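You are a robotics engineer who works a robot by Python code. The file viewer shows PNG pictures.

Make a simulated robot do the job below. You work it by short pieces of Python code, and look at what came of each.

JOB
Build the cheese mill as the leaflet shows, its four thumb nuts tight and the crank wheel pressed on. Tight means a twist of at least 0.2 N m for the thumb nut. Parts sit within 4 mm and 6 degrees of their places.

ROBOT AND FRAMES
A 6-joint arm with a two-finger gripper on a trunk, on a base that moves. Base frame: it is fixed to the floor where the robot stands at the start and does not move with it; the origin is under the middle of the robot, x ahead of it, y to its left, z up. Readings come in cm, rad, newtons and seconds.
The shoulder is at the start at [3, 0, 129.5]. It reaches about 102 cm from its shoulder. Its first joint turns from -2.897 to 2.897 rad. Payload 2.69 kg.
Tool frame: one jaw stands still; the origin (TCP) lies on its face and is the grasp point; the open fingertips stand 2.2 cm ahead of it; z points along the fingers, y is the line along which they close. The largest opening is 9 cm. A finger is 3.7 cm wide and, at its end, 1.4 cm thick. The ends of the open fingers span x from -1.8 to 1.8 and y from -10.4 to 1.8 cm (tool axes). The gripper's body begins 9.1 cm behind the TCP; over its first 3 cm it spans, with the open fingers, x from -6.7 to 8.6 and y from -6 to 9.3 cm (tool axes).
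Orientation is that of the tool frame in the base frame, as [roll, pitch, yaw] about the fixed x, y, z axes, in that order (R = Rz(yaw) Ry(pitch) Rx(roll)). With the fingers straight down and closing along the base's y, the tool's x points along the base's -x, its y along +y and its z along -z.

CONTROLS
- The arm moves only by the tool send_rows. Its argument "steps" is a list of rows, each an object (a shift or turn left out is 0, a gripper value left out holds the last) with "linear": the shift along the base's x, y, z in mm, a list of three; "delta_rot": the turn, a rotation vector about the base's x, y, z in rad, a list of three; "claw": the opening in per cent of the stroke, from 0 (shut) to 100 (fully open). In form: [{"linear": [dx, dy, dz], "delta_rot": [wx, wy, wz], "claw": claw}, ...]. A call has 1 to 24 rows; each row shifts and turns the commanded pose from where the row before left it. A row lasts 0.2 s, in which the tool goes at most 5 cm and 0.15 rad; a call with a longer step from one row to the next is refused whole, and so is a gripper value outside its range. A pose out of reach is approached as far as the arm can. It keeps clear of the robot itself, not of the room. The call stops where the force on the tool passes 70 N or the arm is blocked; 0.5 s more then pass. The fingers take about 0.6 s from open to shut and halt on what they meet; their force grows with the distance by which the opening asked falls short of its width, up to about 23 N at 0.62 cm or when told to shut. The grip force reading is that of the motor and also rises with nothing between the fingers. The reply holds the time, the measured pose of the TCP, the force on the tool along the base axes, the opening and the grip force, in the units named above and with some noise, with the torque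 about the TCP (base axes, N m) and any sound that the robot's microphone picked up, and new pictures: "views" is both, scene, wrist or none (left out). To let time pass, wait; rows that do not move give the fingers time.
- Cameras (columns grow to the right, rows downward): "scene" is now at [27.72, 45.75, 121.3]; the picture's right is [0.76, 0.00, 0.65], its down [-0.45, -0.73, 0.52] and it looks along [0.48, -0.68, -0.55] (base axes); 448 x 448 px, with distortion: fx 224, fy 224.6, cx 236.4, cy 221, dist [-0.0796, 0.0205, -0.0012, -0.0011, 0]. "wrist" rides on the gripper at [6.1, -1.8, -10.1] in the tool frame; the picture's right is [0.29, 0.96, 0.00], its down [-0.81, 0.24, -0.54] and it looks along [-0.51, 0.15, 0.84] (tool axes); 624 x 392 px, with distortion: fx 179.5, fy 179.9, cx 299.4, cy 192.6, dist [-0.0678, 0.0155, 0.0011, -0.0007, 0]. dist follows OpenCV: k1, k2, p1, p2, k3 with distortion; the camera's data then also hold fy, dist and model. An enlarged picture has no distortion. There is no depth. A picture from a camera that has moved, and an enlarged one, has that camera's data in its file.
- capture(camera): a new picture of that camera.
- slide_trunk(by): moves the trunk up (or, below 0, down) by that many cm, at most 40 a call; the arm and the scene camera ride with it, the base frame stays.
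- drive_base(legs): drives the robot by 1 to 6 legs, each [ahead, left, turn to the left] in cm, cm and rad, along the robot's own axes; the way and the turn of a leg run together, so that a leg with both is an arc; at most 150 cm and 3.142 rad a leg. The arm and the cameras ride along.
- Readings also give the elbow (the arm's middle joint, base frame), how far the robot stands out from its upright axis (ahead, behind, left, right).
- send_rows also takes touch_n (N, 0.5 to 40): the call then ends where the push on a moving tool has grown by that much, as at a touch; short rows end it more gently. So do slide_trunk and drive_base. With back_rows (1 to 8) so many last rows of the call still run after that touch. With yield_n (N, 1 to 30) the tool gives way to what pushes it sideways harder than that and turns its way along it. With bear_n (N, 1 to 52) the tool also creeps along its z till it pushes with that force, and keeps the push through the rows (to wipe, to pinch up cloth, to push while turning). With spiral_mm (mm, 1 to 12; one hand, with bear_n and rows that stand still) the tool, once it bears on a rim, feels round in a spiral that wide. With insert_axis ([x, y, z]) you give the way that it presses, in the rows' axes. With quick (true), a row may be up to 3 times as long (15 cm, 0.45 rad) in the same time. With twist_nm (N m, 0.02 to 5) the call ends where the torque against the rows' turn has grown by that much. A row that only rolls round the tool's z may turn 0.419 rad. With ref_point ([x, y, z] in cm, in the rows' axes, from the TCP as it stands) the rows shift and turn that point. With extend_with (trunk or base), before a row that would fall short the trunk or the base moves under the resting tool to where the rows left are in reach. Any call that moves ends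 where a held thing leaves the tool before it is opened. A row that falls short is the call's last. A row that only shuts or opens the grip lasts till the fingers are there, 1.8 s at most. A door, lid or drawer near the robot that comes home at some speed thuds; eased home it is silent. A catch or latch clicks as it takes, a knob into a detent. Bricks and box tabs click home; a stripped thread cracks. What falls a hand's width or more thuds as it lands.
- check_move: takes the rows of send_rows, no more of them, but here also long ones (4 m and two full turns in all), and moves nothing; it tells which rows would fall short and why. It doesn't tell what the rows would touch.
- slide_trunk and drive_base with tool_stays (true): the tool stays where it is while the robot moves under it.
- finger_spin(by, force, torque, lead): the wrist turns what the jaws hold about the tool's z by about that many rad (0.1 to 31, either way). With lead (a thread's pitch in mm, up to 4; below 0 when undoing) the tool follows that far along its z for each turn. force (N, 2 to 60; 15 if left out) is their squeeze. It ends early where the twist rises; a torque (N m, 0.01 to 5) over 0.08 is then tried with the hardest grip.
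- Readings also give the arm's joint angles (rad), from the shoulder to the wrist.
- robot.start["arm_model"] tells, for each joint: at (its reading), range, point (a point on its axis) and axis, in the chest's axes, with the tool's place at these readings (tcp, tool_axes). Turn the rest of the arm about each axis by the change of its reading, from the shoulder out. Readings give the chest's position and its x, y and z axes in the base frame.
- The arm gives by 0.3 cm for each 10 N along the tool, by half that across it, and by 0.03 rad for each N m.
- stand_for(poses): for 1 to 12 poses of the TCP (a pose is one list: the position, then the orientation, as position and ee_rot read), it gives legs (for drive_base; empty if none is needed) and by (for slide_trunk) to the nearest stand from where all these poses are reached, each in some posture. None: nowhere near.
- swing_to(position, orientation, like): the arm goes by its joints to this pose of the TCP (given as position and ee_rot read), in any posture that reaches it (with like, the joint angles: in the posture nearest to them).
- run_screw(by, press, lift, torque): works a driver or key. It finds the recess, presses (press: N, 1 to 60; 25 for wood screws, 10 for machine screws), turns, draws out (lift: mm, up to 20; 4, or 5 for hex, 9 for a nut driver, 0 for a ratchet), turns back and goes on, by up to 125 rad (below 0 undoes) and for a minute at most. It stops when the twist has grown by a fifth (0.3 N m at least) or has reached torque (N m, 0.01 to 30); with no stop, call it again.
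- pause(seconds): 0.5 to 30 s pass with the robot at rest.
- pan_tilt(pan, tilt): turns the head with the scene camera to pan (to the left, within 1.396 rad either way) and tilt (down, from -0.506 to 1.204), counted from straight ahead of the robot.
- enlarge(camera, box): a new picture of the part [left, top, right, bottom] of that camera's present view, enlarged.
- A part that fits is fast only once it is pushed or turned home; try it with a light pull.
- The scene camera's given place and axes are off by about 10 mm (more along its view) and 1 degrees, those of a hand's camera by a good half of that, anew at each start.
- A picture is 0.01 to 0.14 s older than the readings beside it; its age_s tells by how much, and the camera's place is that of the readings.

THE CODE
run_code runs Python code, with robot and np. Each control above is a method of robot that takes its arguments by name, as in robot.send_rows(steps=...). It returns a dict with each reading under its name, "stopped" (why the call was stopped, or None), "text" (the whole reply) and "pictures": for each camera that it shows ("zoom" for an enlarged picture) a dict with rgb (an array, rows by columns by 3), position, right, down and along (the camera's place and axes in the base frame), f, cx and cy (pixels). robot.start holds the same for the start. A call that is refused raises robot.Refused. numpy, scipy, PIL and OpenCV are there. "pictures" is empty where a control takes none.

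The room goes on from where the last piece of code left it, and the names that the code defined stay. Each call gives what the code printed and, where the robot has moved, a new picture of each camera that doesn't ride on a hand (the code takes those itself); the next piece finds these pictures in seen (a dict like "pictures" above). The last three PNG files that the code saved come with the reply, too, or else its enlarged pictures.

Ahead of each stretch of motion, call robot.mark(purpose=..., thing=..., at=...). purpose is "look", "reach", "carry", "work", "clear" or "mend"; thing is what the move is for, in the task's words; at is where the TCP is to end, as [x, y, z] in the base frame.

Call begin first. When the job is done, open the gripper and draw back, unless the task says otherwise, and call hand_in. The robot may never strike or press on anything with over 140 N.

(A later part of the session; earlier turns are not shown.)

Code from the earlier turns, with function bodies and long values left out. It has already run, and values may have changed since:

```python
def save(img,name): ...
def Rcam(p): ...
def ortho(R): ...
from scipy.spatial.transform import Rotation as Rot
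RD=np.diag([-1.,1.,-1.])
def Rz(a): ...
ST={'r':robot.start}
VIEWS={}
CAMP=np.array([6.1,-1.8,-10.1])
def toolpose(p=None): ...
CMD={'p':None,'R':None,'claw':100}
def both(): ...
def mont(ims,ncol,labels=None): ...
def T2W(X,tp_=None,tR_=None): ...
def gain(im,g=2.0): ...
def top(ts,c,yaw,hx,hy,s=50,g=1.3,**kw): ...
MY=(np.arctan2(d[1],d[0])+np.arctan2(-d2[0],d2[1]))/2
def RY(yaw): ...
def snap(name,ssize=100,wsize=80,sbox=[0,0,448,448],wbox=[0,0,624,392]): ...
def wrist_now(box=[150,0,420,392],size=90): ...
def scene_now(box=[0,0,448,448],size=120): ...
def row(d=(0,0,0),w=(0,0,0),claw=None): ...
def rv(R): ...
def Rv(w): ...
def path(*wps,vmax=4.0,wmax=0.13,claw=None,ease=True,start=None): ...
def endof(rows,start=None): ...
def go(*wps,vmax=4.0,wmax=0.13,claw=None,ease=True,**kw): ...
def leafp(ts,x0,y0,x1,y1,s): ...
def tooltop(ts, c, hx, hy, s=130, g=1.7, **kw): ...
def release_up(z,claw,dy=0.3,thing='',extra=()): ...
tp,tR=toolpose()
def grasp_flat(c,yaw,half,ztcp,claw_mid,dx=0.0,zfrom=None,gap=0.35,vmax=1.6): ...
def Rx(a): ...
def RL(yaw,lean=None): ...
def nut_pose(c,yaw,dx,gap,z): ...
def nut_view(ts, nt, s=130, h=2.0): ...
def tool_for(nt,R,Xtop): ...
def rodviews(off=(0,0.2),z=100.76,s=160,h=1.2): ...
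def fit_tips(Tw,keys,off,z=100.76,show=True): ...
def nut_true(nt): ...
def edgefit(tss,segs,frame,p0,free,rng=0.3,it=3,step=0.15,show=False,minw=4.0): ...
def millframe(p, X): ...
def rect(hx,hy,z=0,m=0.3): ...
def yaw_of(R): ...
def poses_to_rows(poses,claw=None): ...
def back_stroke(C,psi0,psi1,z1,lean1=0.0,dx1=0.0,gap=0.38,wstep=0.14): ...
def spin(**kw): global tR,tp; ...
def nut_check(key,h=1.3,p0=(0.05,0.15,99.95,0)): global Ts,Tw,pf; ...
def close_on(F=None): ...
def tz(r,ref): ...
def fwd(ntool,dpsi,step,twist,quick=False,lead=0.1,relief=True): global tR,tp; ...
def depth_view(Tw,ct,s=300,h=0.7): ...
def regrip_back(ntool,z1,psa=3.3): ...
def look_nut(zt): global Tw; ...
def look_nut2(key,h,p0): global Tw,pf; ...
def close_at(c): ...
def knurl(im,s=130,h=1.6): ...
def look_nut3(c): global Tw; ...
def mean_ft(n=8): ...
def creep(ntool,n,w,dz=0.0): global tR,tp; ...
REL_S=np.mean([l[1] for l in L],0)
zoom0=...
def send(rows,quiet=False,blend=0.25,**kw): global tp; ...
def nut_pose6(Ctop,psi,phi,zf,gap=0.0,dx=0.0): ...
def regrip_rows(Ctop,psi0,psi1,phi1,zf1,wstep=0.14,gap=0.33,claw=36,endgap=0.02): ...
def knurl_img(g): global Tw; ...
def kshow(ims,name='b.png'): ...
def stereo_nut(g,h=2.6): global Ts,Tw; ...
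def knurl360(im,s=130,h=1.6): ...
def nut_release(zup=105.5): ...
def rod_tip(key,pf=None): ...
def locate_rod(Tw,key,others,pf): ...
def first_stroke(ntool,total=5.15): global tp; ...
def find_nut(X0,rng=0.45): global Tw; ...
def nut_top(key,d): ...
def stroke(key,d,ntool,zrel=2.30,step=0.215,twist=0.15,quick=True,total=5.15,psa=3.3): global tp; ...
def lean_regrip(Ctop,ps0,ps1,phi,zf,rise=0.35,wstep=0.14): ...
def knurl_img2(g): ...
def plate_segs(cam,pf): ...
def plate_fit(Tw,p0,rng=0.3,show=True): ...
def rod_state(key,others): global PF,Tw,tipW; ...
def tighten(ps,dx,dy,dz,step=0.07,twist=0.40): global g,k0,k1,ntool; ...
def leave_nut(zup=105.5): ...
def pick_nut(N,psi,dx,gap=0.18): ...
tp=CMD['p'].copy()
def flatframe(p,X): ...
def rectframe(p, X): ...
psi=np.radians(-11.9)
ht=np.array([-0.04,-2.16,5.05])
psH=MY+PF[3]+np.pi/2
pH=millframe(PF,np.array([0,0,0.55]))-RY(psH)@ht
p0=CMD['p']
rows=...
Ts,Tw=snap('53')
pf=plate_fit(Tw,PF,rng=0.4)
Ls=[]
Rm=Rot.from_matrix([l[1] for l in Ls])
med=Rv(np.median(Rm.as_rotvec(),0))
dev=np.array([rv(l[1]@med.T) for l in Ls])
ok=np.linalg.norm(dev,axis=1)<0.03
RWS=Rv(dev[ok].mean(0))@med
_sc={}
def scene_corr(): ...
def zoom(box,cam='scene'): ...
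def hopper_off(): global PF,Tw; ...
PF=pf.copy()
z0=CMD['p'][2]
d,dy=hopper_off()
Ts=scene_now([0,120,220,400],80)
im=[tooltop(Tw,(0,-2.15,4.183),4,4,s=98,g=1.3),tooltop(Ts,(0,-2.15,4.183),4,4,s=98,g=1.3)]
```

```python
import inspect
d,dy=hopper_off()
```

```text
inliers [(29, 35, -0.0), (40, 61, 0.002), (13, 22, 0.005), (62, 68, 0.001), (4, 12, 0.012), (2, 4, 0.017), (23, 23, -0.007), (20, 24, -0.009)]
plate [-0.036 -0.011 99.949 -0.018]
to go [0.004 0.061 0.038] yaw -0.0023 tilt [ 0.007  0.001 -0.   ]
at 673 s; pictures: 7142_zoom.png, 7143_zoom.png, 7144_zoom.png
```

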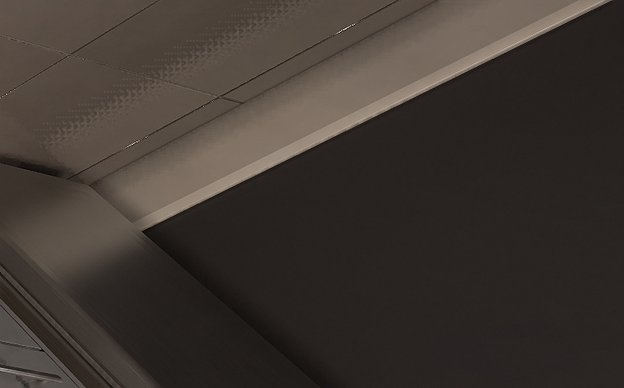

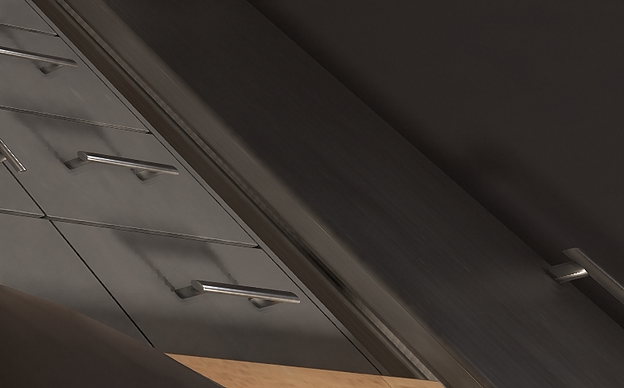

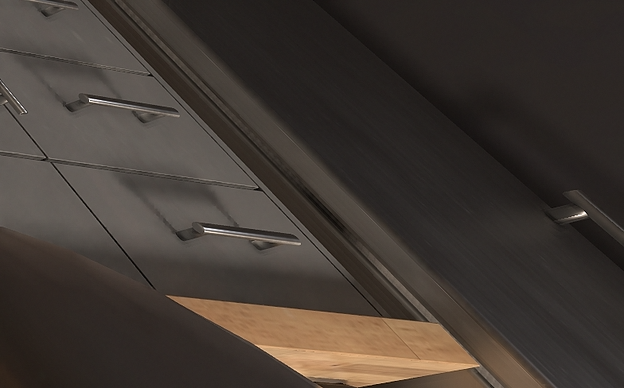

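```python
robot.mark(purpose='carry',thing='hopper',at=[48.2,22.44,104.4])
r=send([row((0,0.07,0))]+[row()]*6,bear_n=3,insert_axis=[0,0,-1])
print(r['text'])
d,dy=hopper_off()
save(both(),'now')
```

```text
t 674.6 F [0.4, 1.1, 1.1] T [0.07, -0.06, 0.01] w 4.12 gf 22.9 q [-0.775, 0.538, 0.0, 1.826, 0.003, 0.778, -0.852]
   >> mean force: [0.01, 0.15, -0.57]
   tool [ 48.228  22.405 104.376] rv [0.006 0.002 1.626] err [0. 0. 0.] [0. 0. 0.]
time: 674.6
position: [48.25, 22.32, 104.6]
ee_rot: [3.137, -0.002, -1.516]
force: [0.4, 1.1, 1.1]
mean force: [0.01, 0.15, -0.57]
ft_torque: [0.07, -0.06, 0.01]
grip_width: 4.12
finger_force: 22.9
joint angles: [-0.775, 0.538, 0.0, 1.826, 0.003, 0.778, -0.852]
elbow: [27.43, 1.87, 152.15]
joints allow a turn about the tool's z of: [3.84, -2.094]
trunk travel left (down, up): [-26.4, 27.6]
robot x, y, heading: [7.04, -15.12, -0.003]
stands out: [47.7, 27.0, 44.3, 27.0]
chest position: [7.16, -14.92, 119.53]
chest axes: [[1.0, 0.0003, -0.0023], [-0.0003, 1.0, -0.0019], [0.0023, 0.0019, 1.0]]
head pan, tilt: [-0.351, 0.621]
inliers [(25, 57, -0.049), (44, 62, 0.003), (12, 22, 0.014), (47, 67, 0.009), (5, 12, -0.033), (1, 4, -0.045), (0, 0, None), (24, 24, -0.012)]
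plate [  0.011   0.023 100.095  -0.02 ]
to go [0.022 0.042 0.781] yaw -0.0074 tilt [ 0.006 -0.003  0.   ]
Traceback (most recent call last):
  File "code196", line 5, in <module>
    save(both(),'now')
    ~~~~^^^^^^^^^^^^^^
  File "code2", line 6, in save
    Image.fromarray(np.ascontiguousarray(img).astype(np.uint8)).save(name)
                    ~~~~~~~~~~~~~~~~~~~~~~~~~~~~~~~~^^^^^^^^^^
TypeError: int() argument must be a string, a bytes-like object or a real number, not 'NoneType'
at 675 s; pictures: scene, both.png
```

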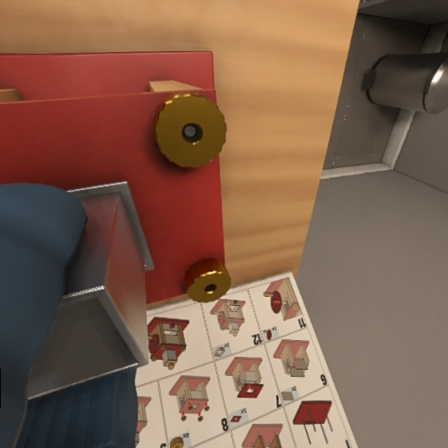

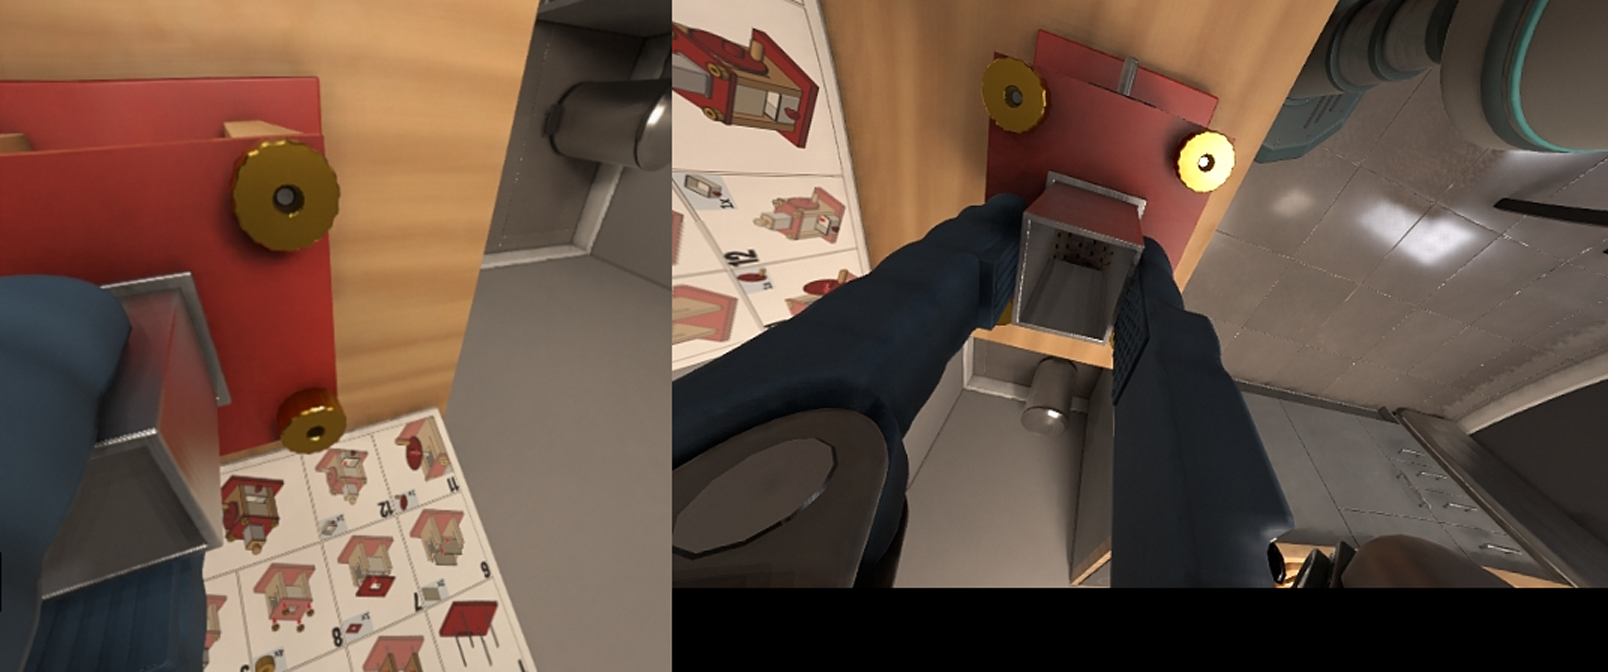

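```python
PF=np.array([-0.036,-0.011,99.949,-0.018])
for i in range(3):
    PF=plate_fit(Tw,PF,rng=0.3 if i==0 else 0.15); print(PF)
print([toolpose()[0] for i in range(5)])
a=robot.enlarge(camera='scene',box=[70,160,190,280])['pictures']['zoom']['rgb']
b=robot.enlarge(camera='wrist',box=[220,100,330,180])['pictures']['zoom']['rgb']
save(a,'a.png');save(b,'b.png')
```

```text
inliers [(38, 56, -0.004), (43, 62, 0.006), (9, 22, 0.006), (40, 67, 0.017), (3, 11, -0.04), (2, 4, -0.035), (0, 1, -0.043), (18, 24, -0.017)]
[ -0.004   0.03  100.047  -0.024]
inliers [(27, 59, -0.054), (42, 60, 0.002), (7, 17, 0.026), (58, 68, 0.003), (5, 12, 0.002), (1, 4, -0.046), (0, 0, None), (24, 24, -0.009)]
[  0.018   0.019 100.131  -0.016]
inliers [(24, 55, -0.008), (45, 61, 0.001), (5, 16, 0.01), (60, 68, 0.004), (5, 12, -0.016), (2, 3, -0.019), (0, 0, None), (24, 24, -0.01)]
[  0.017   0.018 100.132  -0.016]
[array([ 48.228,  22.405, 104.376]), array([ 48.228,  22.405, 104.376]), array([ 48.228,  22.405, 104.376]), array([ 48.228,  22.405, 104.376]), array([ 48.228,  22.405, 104.376])]
at 675 s; pictures: a.png, b.png
```

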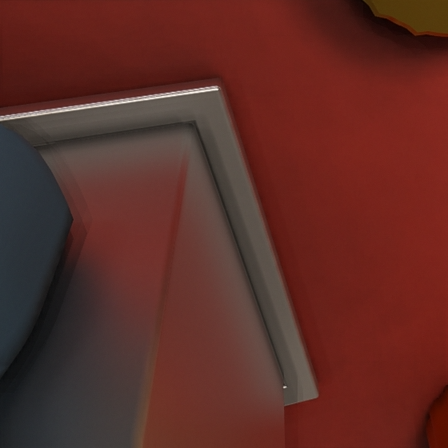

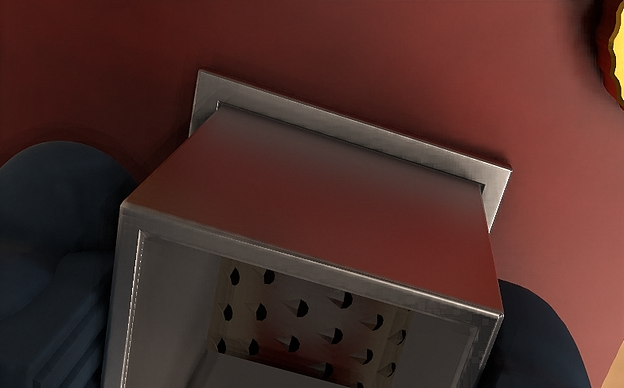

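```python
CMD['p']=np.array([48.23,22.40,104.45])
r=release_up(111.0,56,dy=0.3,thing='hopper')
Ts,Tw=snap('54')
both()
```

```text
t 676.5 F [0.1, 0.3, -0.1] T [0.02, 0.03, -0.02] w 5.01 gf 0.2 q [-0.778, 0.438, 0.0, 1.784, 0.002, 0.922, -0.845]
   tool [ 47.842  22.379 111.068] rv [0.003 0.004 1.626] err [-0.066 -0.003  0.051] [-0.002 -0.001 -0.   ]
at 676 s; pictures: scene, both.png
```

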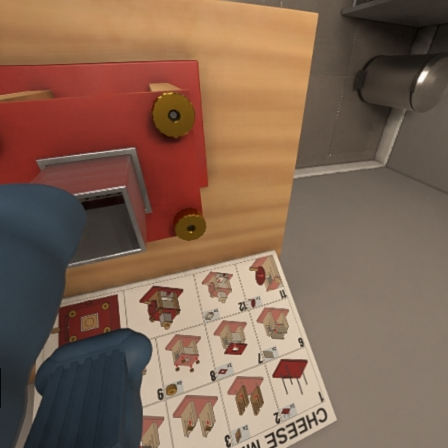

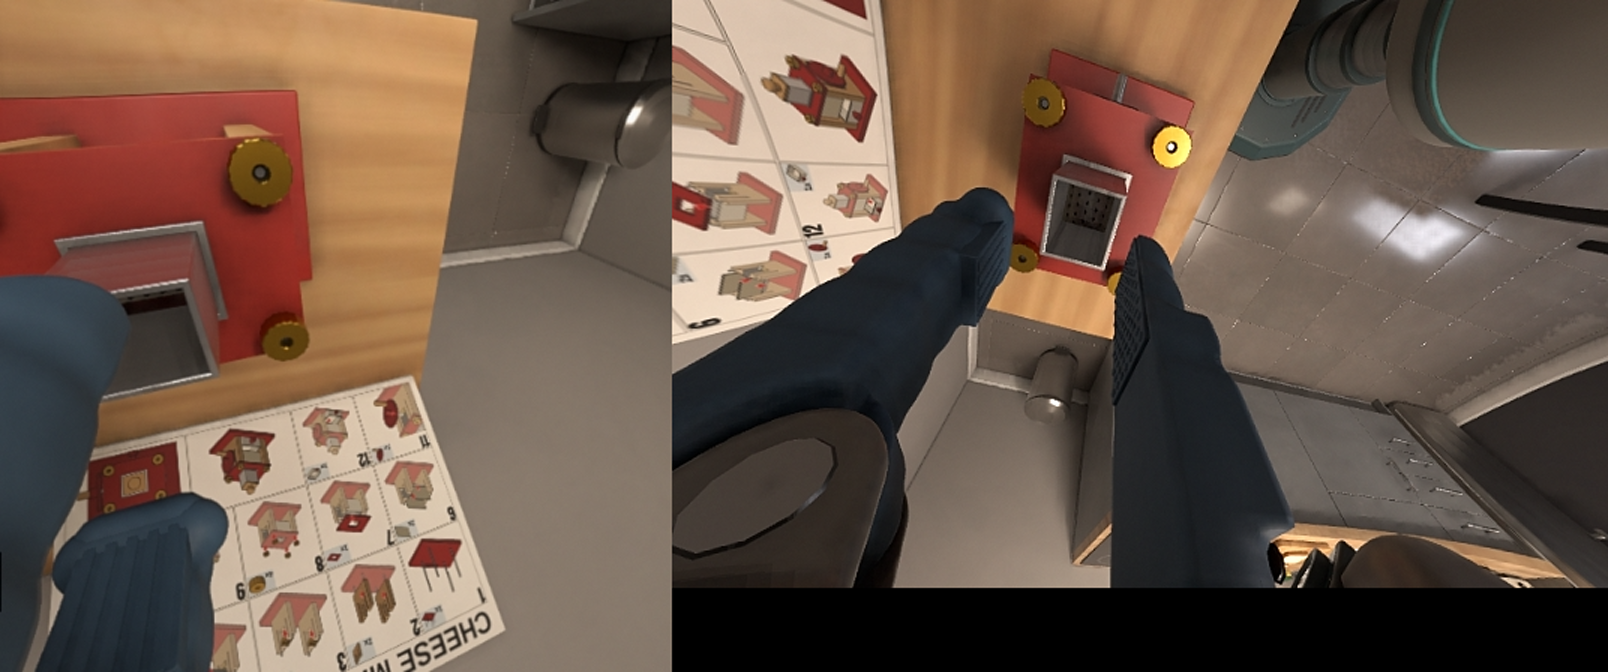

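```python
a=robot.enlarge(camera='wrist',box=[275,35,325,75])['pictures']['zoom']['rgb']
b=robot.enlarge(camera='wrist',box=[40,15,150,110])['pictures']['zoom']['rgb']
c=robot.enlarge(camera='scene',box=[190,245,300,355])['pictures']['zoom']['rgb']
save(a,'a.png');save(b,'b.png');save(c,'c.png')
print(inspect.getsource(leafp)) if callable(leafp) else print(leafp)
import os; print([f for f in os.listdir('.') if not f[0].isdigit()])
```

```text
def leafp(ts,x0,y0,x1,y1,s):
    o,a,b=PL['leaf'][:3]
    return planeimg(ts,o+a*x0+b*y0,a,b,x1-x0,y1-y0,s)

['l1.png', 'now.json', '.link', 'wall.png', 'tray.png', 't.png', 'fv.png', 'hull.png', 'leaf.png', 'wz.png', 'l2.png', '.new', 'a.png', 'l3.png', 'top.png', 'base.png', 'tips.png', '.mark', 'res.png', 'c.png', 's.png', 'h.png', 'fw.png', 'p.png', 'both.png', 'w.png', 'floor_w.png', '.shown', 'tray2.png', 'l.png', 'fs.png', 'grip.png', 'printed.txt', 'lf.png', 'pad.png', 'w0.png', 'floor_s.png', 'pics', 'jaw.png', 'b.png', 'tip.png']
at 676 s; pictures: a.png, b.png, c.png
```

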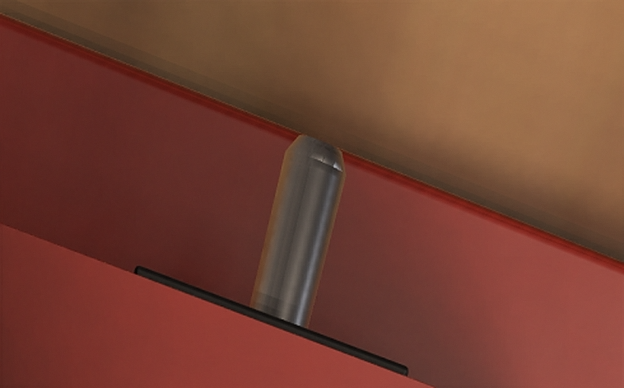

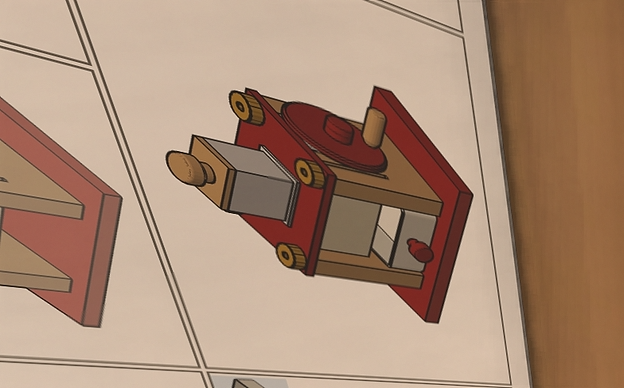

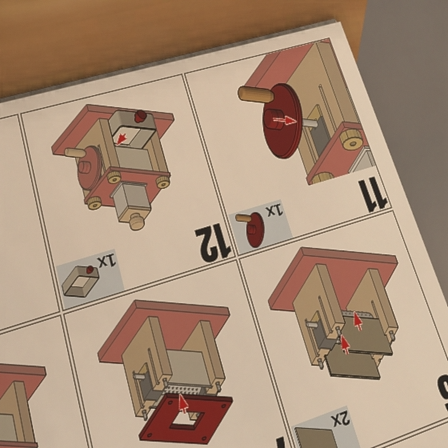

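```python
robot.mark(purpose='reach',thing='pusher',at=[68.9,-30.1,94.5])
r=go(((54,8,110.5),None),((66,-24,106),None),((68.6,-30.1,101.0),RY(1.62)),vmax=4.5,claw=45,blend=0.5)
Ts,Tw=snap('55')
both()
```

```text
t 680.5 F [0.0, -1.1, -0.6] T [0.01, 0.01, 0.0] w 3.98 gf 0.1 q [0.25, 0.724, 0.0, 1.588, -0.003, 0.824, -1.871]
   tool [ 68.641 -30.102 100.811] rv [-0.003  0.001  1.624] err [ 0.02  -0.001 -0.095] [-0.001 -0.001  0.002]
at 681 s; pictures: scene, both.png
```

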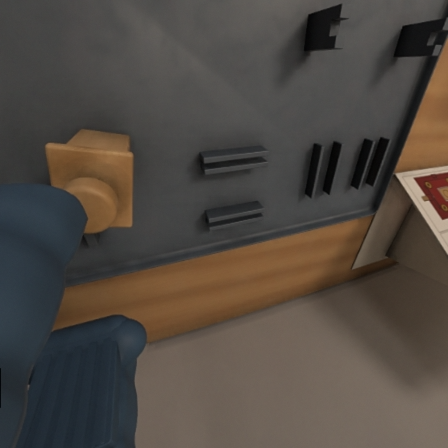

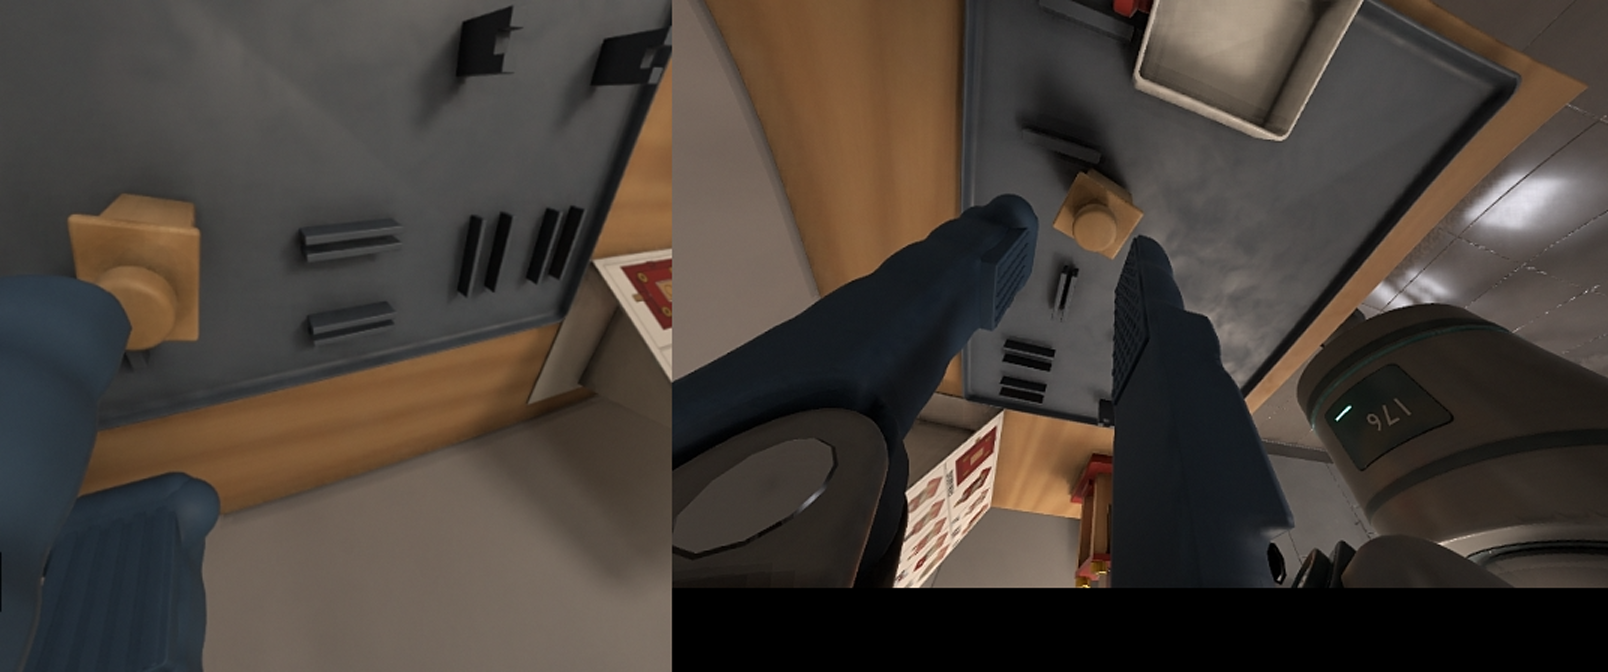

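```python
ims=[top(Tw,np.array([70.3,-30.2,92.0]),0,4.5,4.5,60),top(Ts,np.array([70.3,-30.2,92.0]),0,4.5,4.5,60),top(Tw,np.array([70.3,-30.2,94.7]),0,4.5,4.5,60),top(Ts,np.array([70.3,-30.2,94.7]),0,4.5,4.5,60)]
save(np.vstack([np.hstack(ims[:2]),np.hstack(ims[2:])]),'a.png')
```

```text
at 681 s; pictures: a.png
```

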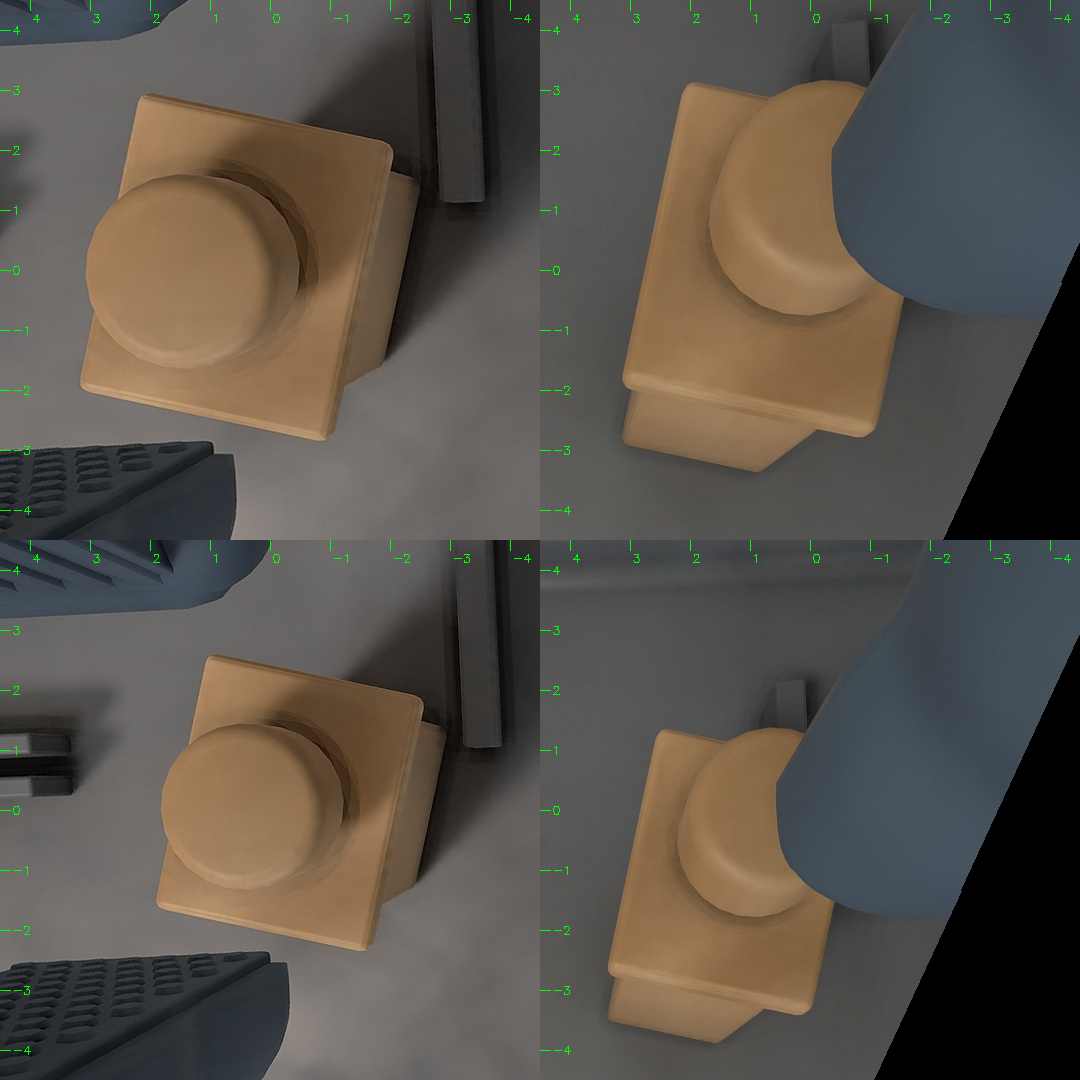

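```python
pw=edgefit([Tw],[rect(2.5,2.12,0,0.35)[i] for i in (0,1,2)],flatframe,[70.37,-29.65,91.95,-0.213],[0,1,3],rng=0.2,show=True); print(pw)
c=np.array([70.38,-29.66,0])
robot.mark(purpose='reach',thing='pusher',at=[68.95,-29.73,95.05])
r=grasp_flat(c,1.62,1.35,95.05,33,vmax=2.0)
Ts,Tw=snap('56')
both()
```

```text
inliers [(23, 23, -0.014), (22, 23, 0.013), (21, 25, -0.001)]
[ 70.438 -29.577  91.95   -0.206]
t 683.2 F [-1.2, 0.4, 2.3] T [-0.01, 0.06, 0.01] w 2.6 gf 23.3 q [0.243, 0.815, 0.0, 1.599, -0.002, 0.719, -1.857]
   >> mean force: [-0.08, 0.28, 1.06]
   tool [ 68.857 -29.715  94.917] rv [-0.003 -0.004  1.615] err [-0.048  0.013 -0.1  ] [ 0.001 -0.003 -0.004]
at 683 s; pictures: scene, both.png
```

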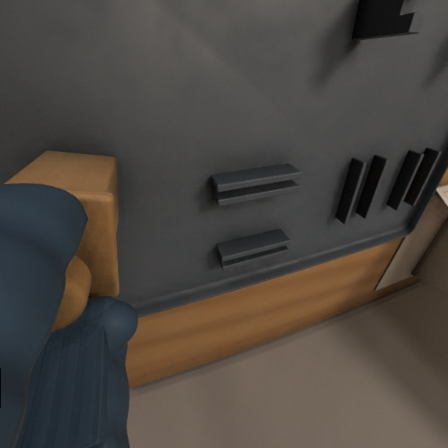

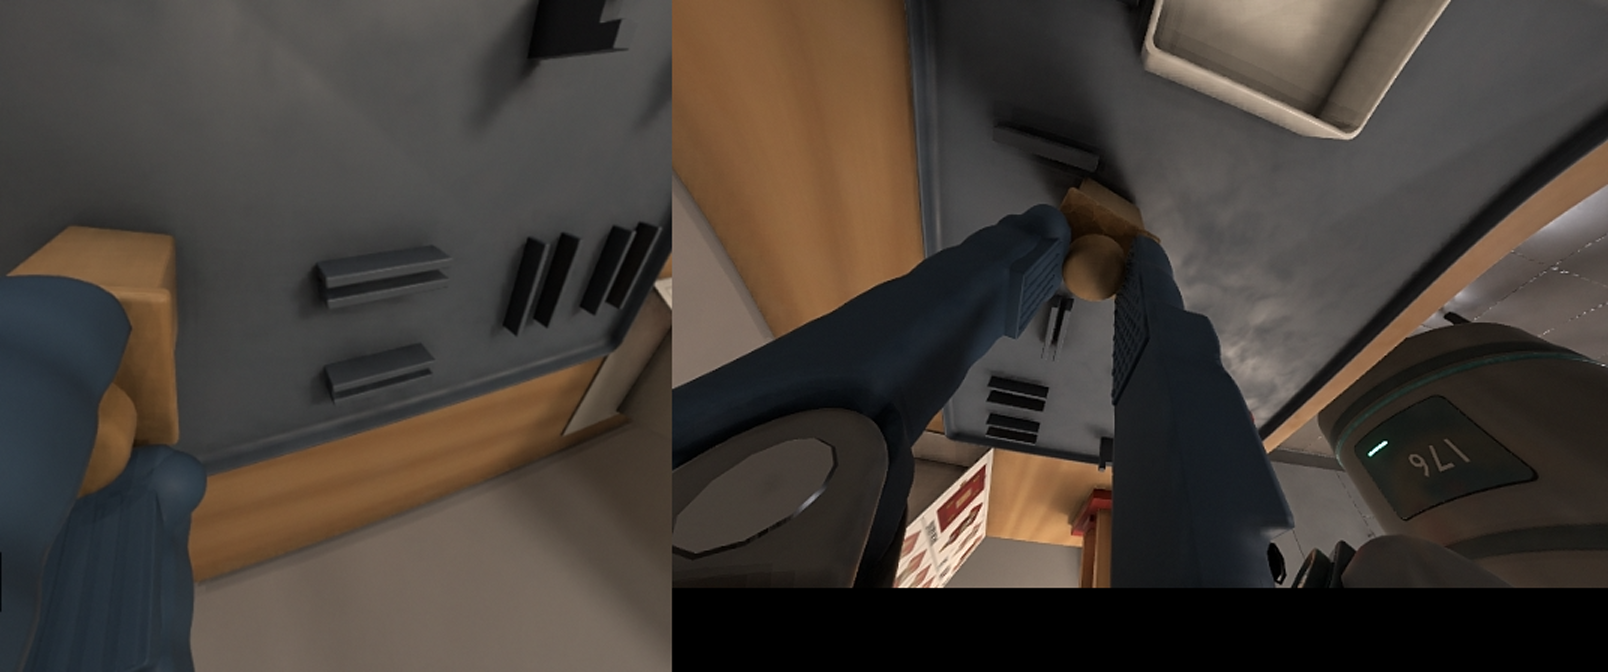

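```python
PF=np.array([-0.036,-0.011,99.949,-0.018])
hc=millframe(PF,np.zeros(3)); psi=1.62+(MY+PF[3]+np.pi/2+0.208)-np.pi; print(hc,psi)
t=hc+Rz(psi)@[0,1.47,0]
robot.mark(purpose='carry',thing='pusher',at=[float(t[0]),float(t[1]),108.7])
r=go(((68.6,-29.3,99.5),None),((62,-10,112),RY(1.05)),((52.5,16,117),RY(0.42)),((t[0],t[1],115.5),RY(psi)),vmax=4.2,blend=0.5)
Ts,Tw=snap('57')
both()
```

```text
[50.331 22.581 99.949] 0.3069923999323878
t 687.8 F [0.4, -0.7, -1.2] T [0.04, 0.0, -0.01] w 2.6 gf 22.5 q [-0.777, 0.445, 0.0, 1.637, -0.003, 1.059, 0.471]
   tool [ 49.781  24.08  115.47 ] rv [-0.002  0.001  0.306] err [-0.053  0.049 -0.015] [-0.001  0.    -0.   ]
at 688 s; pictures: scene, both.png
```

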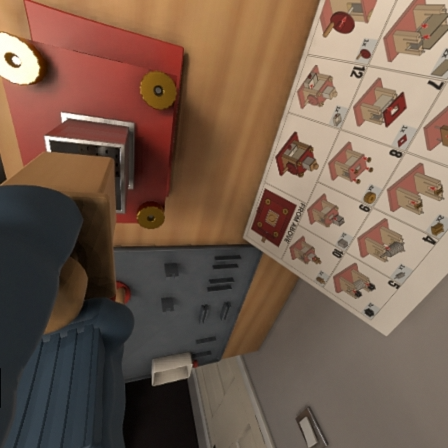

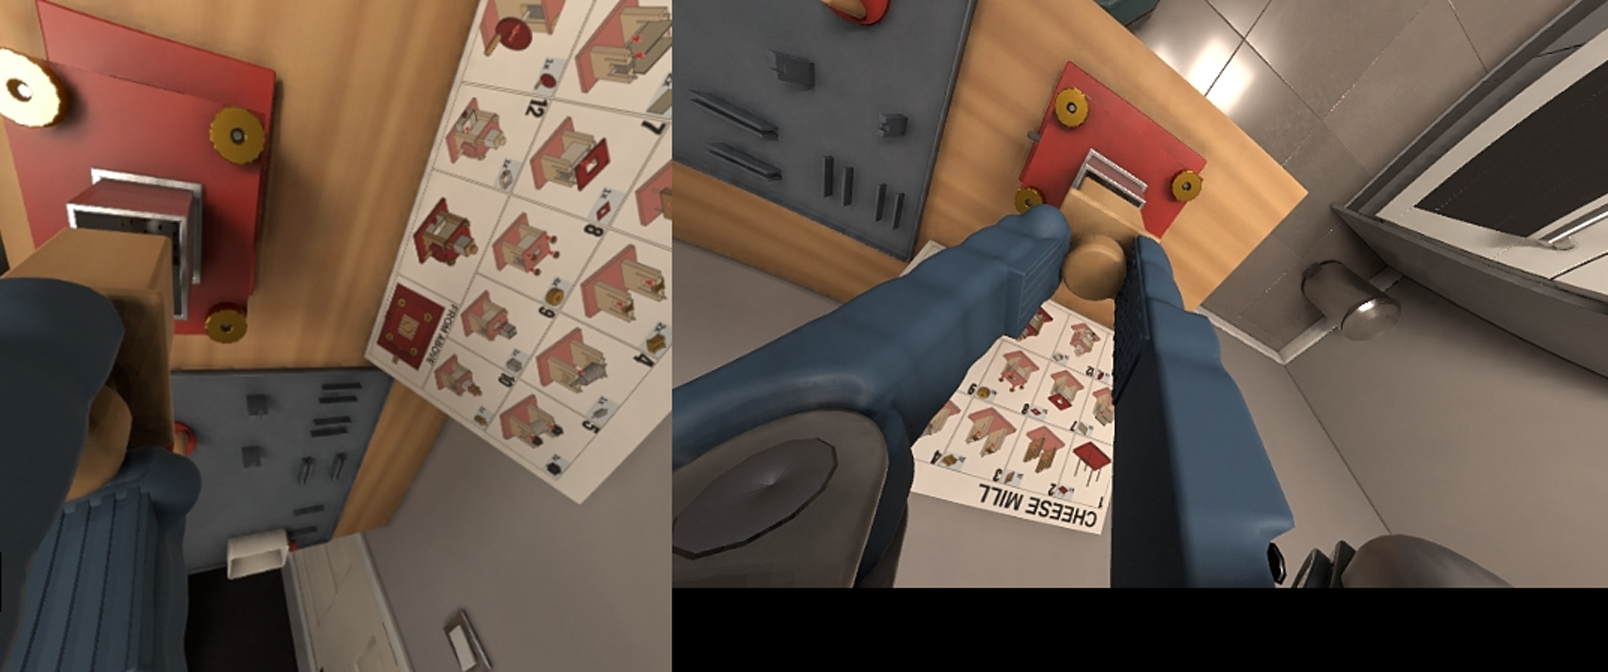

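```python
PF=plate_fit(Tw,PF,rng=0.3); print(PF)
hc=millframe(PF,np.zeros(3)); my=MY+PF[3]
zb=tp[2]-8.6
ims=[top(Tw,np.array([hc[0],hc[1],zb]),my,3.5,3.5,75),top(Ts,np.array([hc[0],hc[1],zb]),my,3.5,3.5,75),top(Tw,np.array([hc[0],hc[1],105.3]),my,3.5,3.5,75),top(Ts,np.array([hc[0],hc[1],105.3]),my,3.5,3.5,75)]
save(np.vstack([np.hstack(ims[:2]),np.hstack(ims[2:])]),'a.png'); print(zb)
```

```text
inliers [(11, 44, -0.032), (67, 82, 0.004), (34, 45, 0.002), (52, 67, -0.001), (2, 15, -0.073), (0, 29, 0.064), (1, 6, -0.028), (0, 21, 0.049)]
[ -0.187  -0.109 100.031  -0.015]
106.88498035676847
at 688 s; pictures: a.png
```

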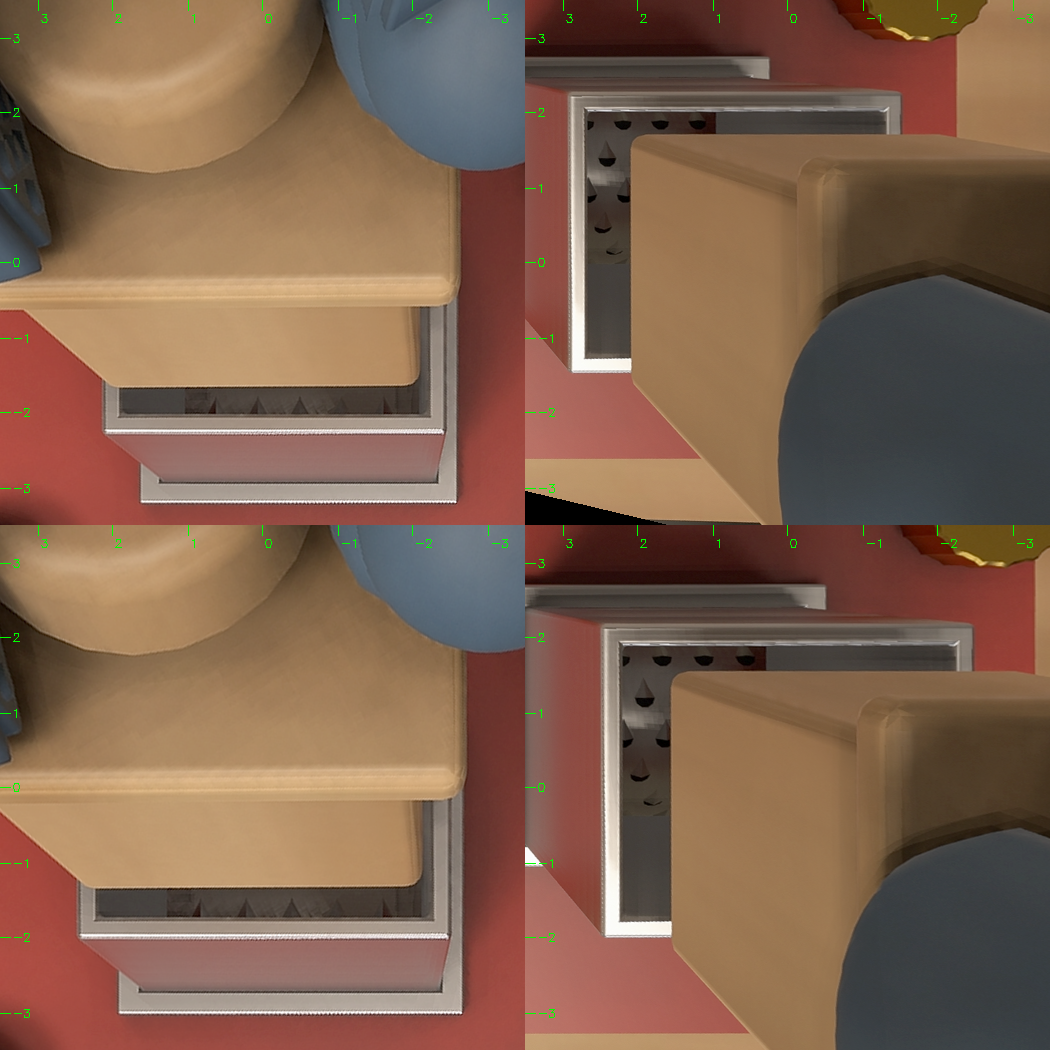

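```python
rows=[row((0,0,-0.8))]+[row((0,0,-0.6))]*9+[row((0,0,-0.3))]*4
r=send(rows,touch_n=4,blend=0)
print(r['stopped'])
Ts,Tw=snap('58')
both()
```

```text
t 691.7 F [0.1, -0.5, -0.4] T [0.02, 0.0, 0.02] w 2.6 gf 22.5 q [-0.775, 0.524, 0.0, 1.714, -0.003, 0.906, 0.471]
   >> stopped in row 14: the force on the tool changed by as much as was asked; the commanded pose now lies on the row's line, as far along as the tool got
   tool [ 49.907  23.883 108.581] rv [-0.003  0.     0.307] err [ 0.073 -0.148  0.   ] [-0.002 -0.001  0.   ]
stopped in row 14: the force on the tool changed by as much as was asked; the commanded pose now lies on the row's line, as far along as the tool got
at 692 s; pictures: scene, both.png
```

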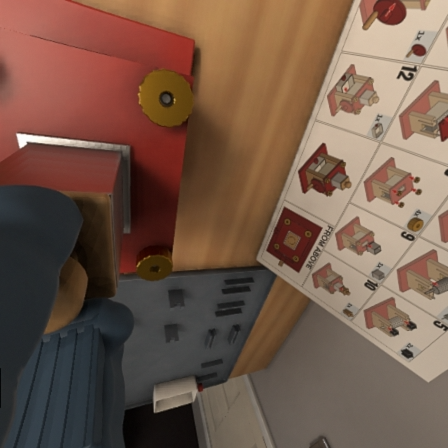

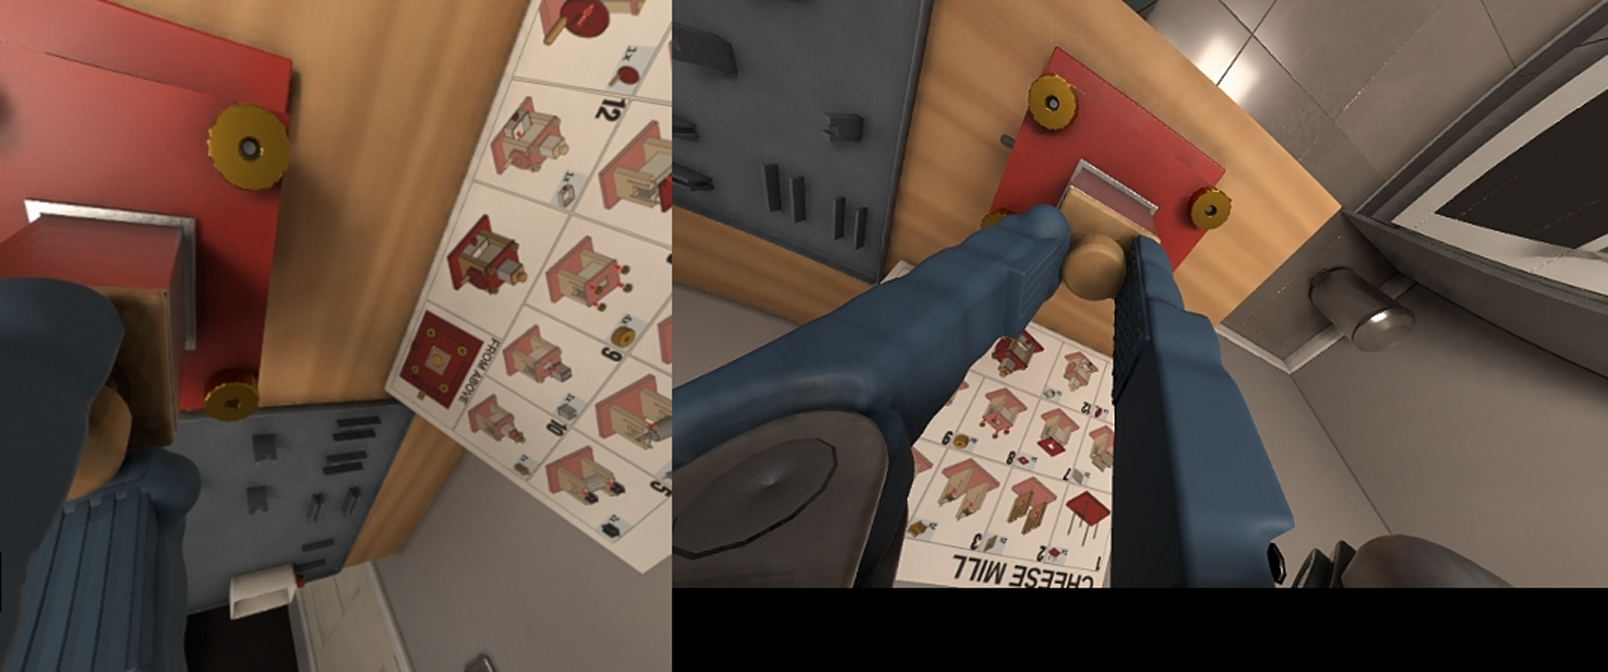

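```python
a=robot.enlarge(camera='scene',box=[250,195,335,280])['pictures']['zoom']['rgb']
robot.mark(purpose='clear',thing='pusher',at=[49.75,24.3,112.5])
rows=[row(claw=42),row(CMD['R'][:,1]*0.3+[0,0,0.3])]
p,_=endof(rows)
rows+=path(((p[0],p[1],112.3),None),vmax=3.0,start=endof(rows))
r=send(rows)
robot.mark(purpose='reach',thing='crank wheel',at=[48.3,-9.5,90.0])
r=go(((49.4,17,113.5),None),((48.5,-2,106),None),((48.3,-9.5,98.0),RY(0.40)),vmax=4.5,claw=40,blend=0.5)
Ts,Tw=snap('59')
save(gain(a,1.3),'a.png')
both()
```

```text
t 693.2 F [0.5, -0.4, 0.0] T [0.01, -0.02, 0.04] w 3.81 gf 0.0 q [-0.78, 0.485, 0.0, 1.672, -0.003, 0.988, 0.476]
   tool [ 49.888  24.329 112.104] rv [-0.006  0.002  0.305] err [ 0.109  0.009 -0.147] [-0.004  0.001 -0.001]
t 696.2 F [-0.6, -0.1, -0.7] T [0.0, -0.02, 0.02] w 3.6 gf 0.1 q [-0.147, 0.422, 0.0, 2.318, 0.002, 0.4, -0.255]
   tool [48.264 -9.466 97.862] rv [ 0.002 -0.001  0.398] err [-0.018  0.017 -0.069] [ 0.001 -0.    -0.001]
at 696 s; pictures: scene, a.png, both.png
```

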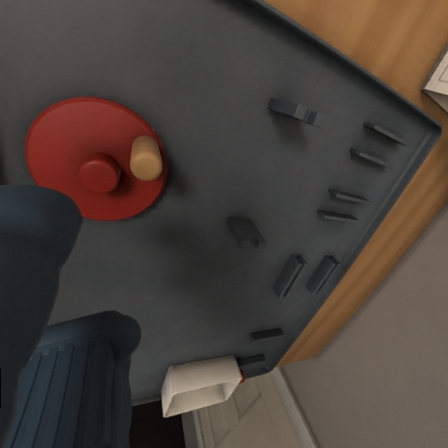

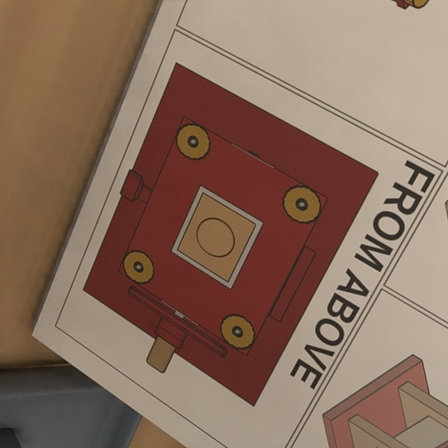

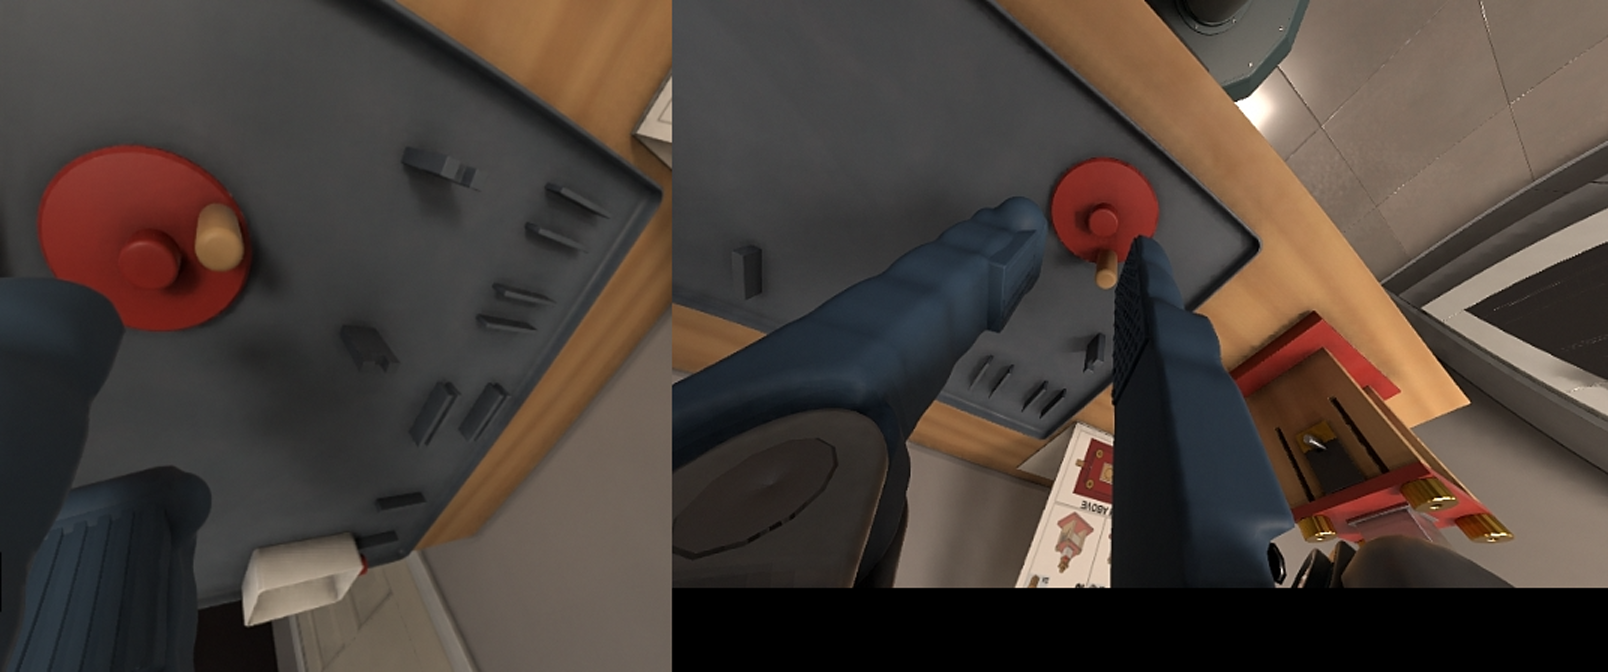

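```python
ims=[top(Tw,np.array([48.7,-10.5,z]),0,5.2,5.2,52) for z in (86.9,88.6)]+[top(Ts,np.array([48.7,-10.5,z]),0,5.2,5.2,52) for z in (86.9,88.6)]
save(np.vstack([np.hstack([ims[0],ims[2]]),np.hstack([ims[1],ims[3]])]),'a.png')
ims=[top(T_,np.array([60,-8,86.37]),0,18,16,18) for T_ in (Tw,Ts)]
save(np.hstack(ims),'b.png')
print(robot.start['arm_model'])
```

```text
{'at': [-1.15593, 0.44227, 0.0, 2.08689, 0.00017, 0.61139, 1.15593], 'range': [[-2.86234, 2.86234], [-1.46608, 2.05949], [0.0, 0.0], [0.03491, 2.56563], [-2.86234, 2.86234], [-2.00713, 2.00713], [-3.00197, 3.00197]], 'point': [[2.85, -0.24, -17.24], [2.82, -0.28, 0.07], [4.91, 4.46, 11.08], [11.21, 18.8, 35.09], [15.3, 28.08, 27.58], [21.23, 41.52, 6.79], [21.24, 41.54, -0.21]], 'axis': [[0.0014, 0.0021, -1.0], [-0.9152, 0.403, -0.0004], [0.0, 0.0, 0.0], [-0.9152, 0.403, -0.0004], [0.2328, 0.5278, -0.8168], [-0.9152, 0.4031, -0.0003], [0.0017, 0.0031, -1.0]], 'slides': [False, False, False, False, False, False, False], 'tcp': [21.27, 41.6, -17.01], 'tool_axes': [[-1.0, 0.0, -0.0017], [0.0, 1.0, 0.0031], [0.0017, 0.0031, -1.0]]}
at 696 s; pictures: a.png, b.png
```

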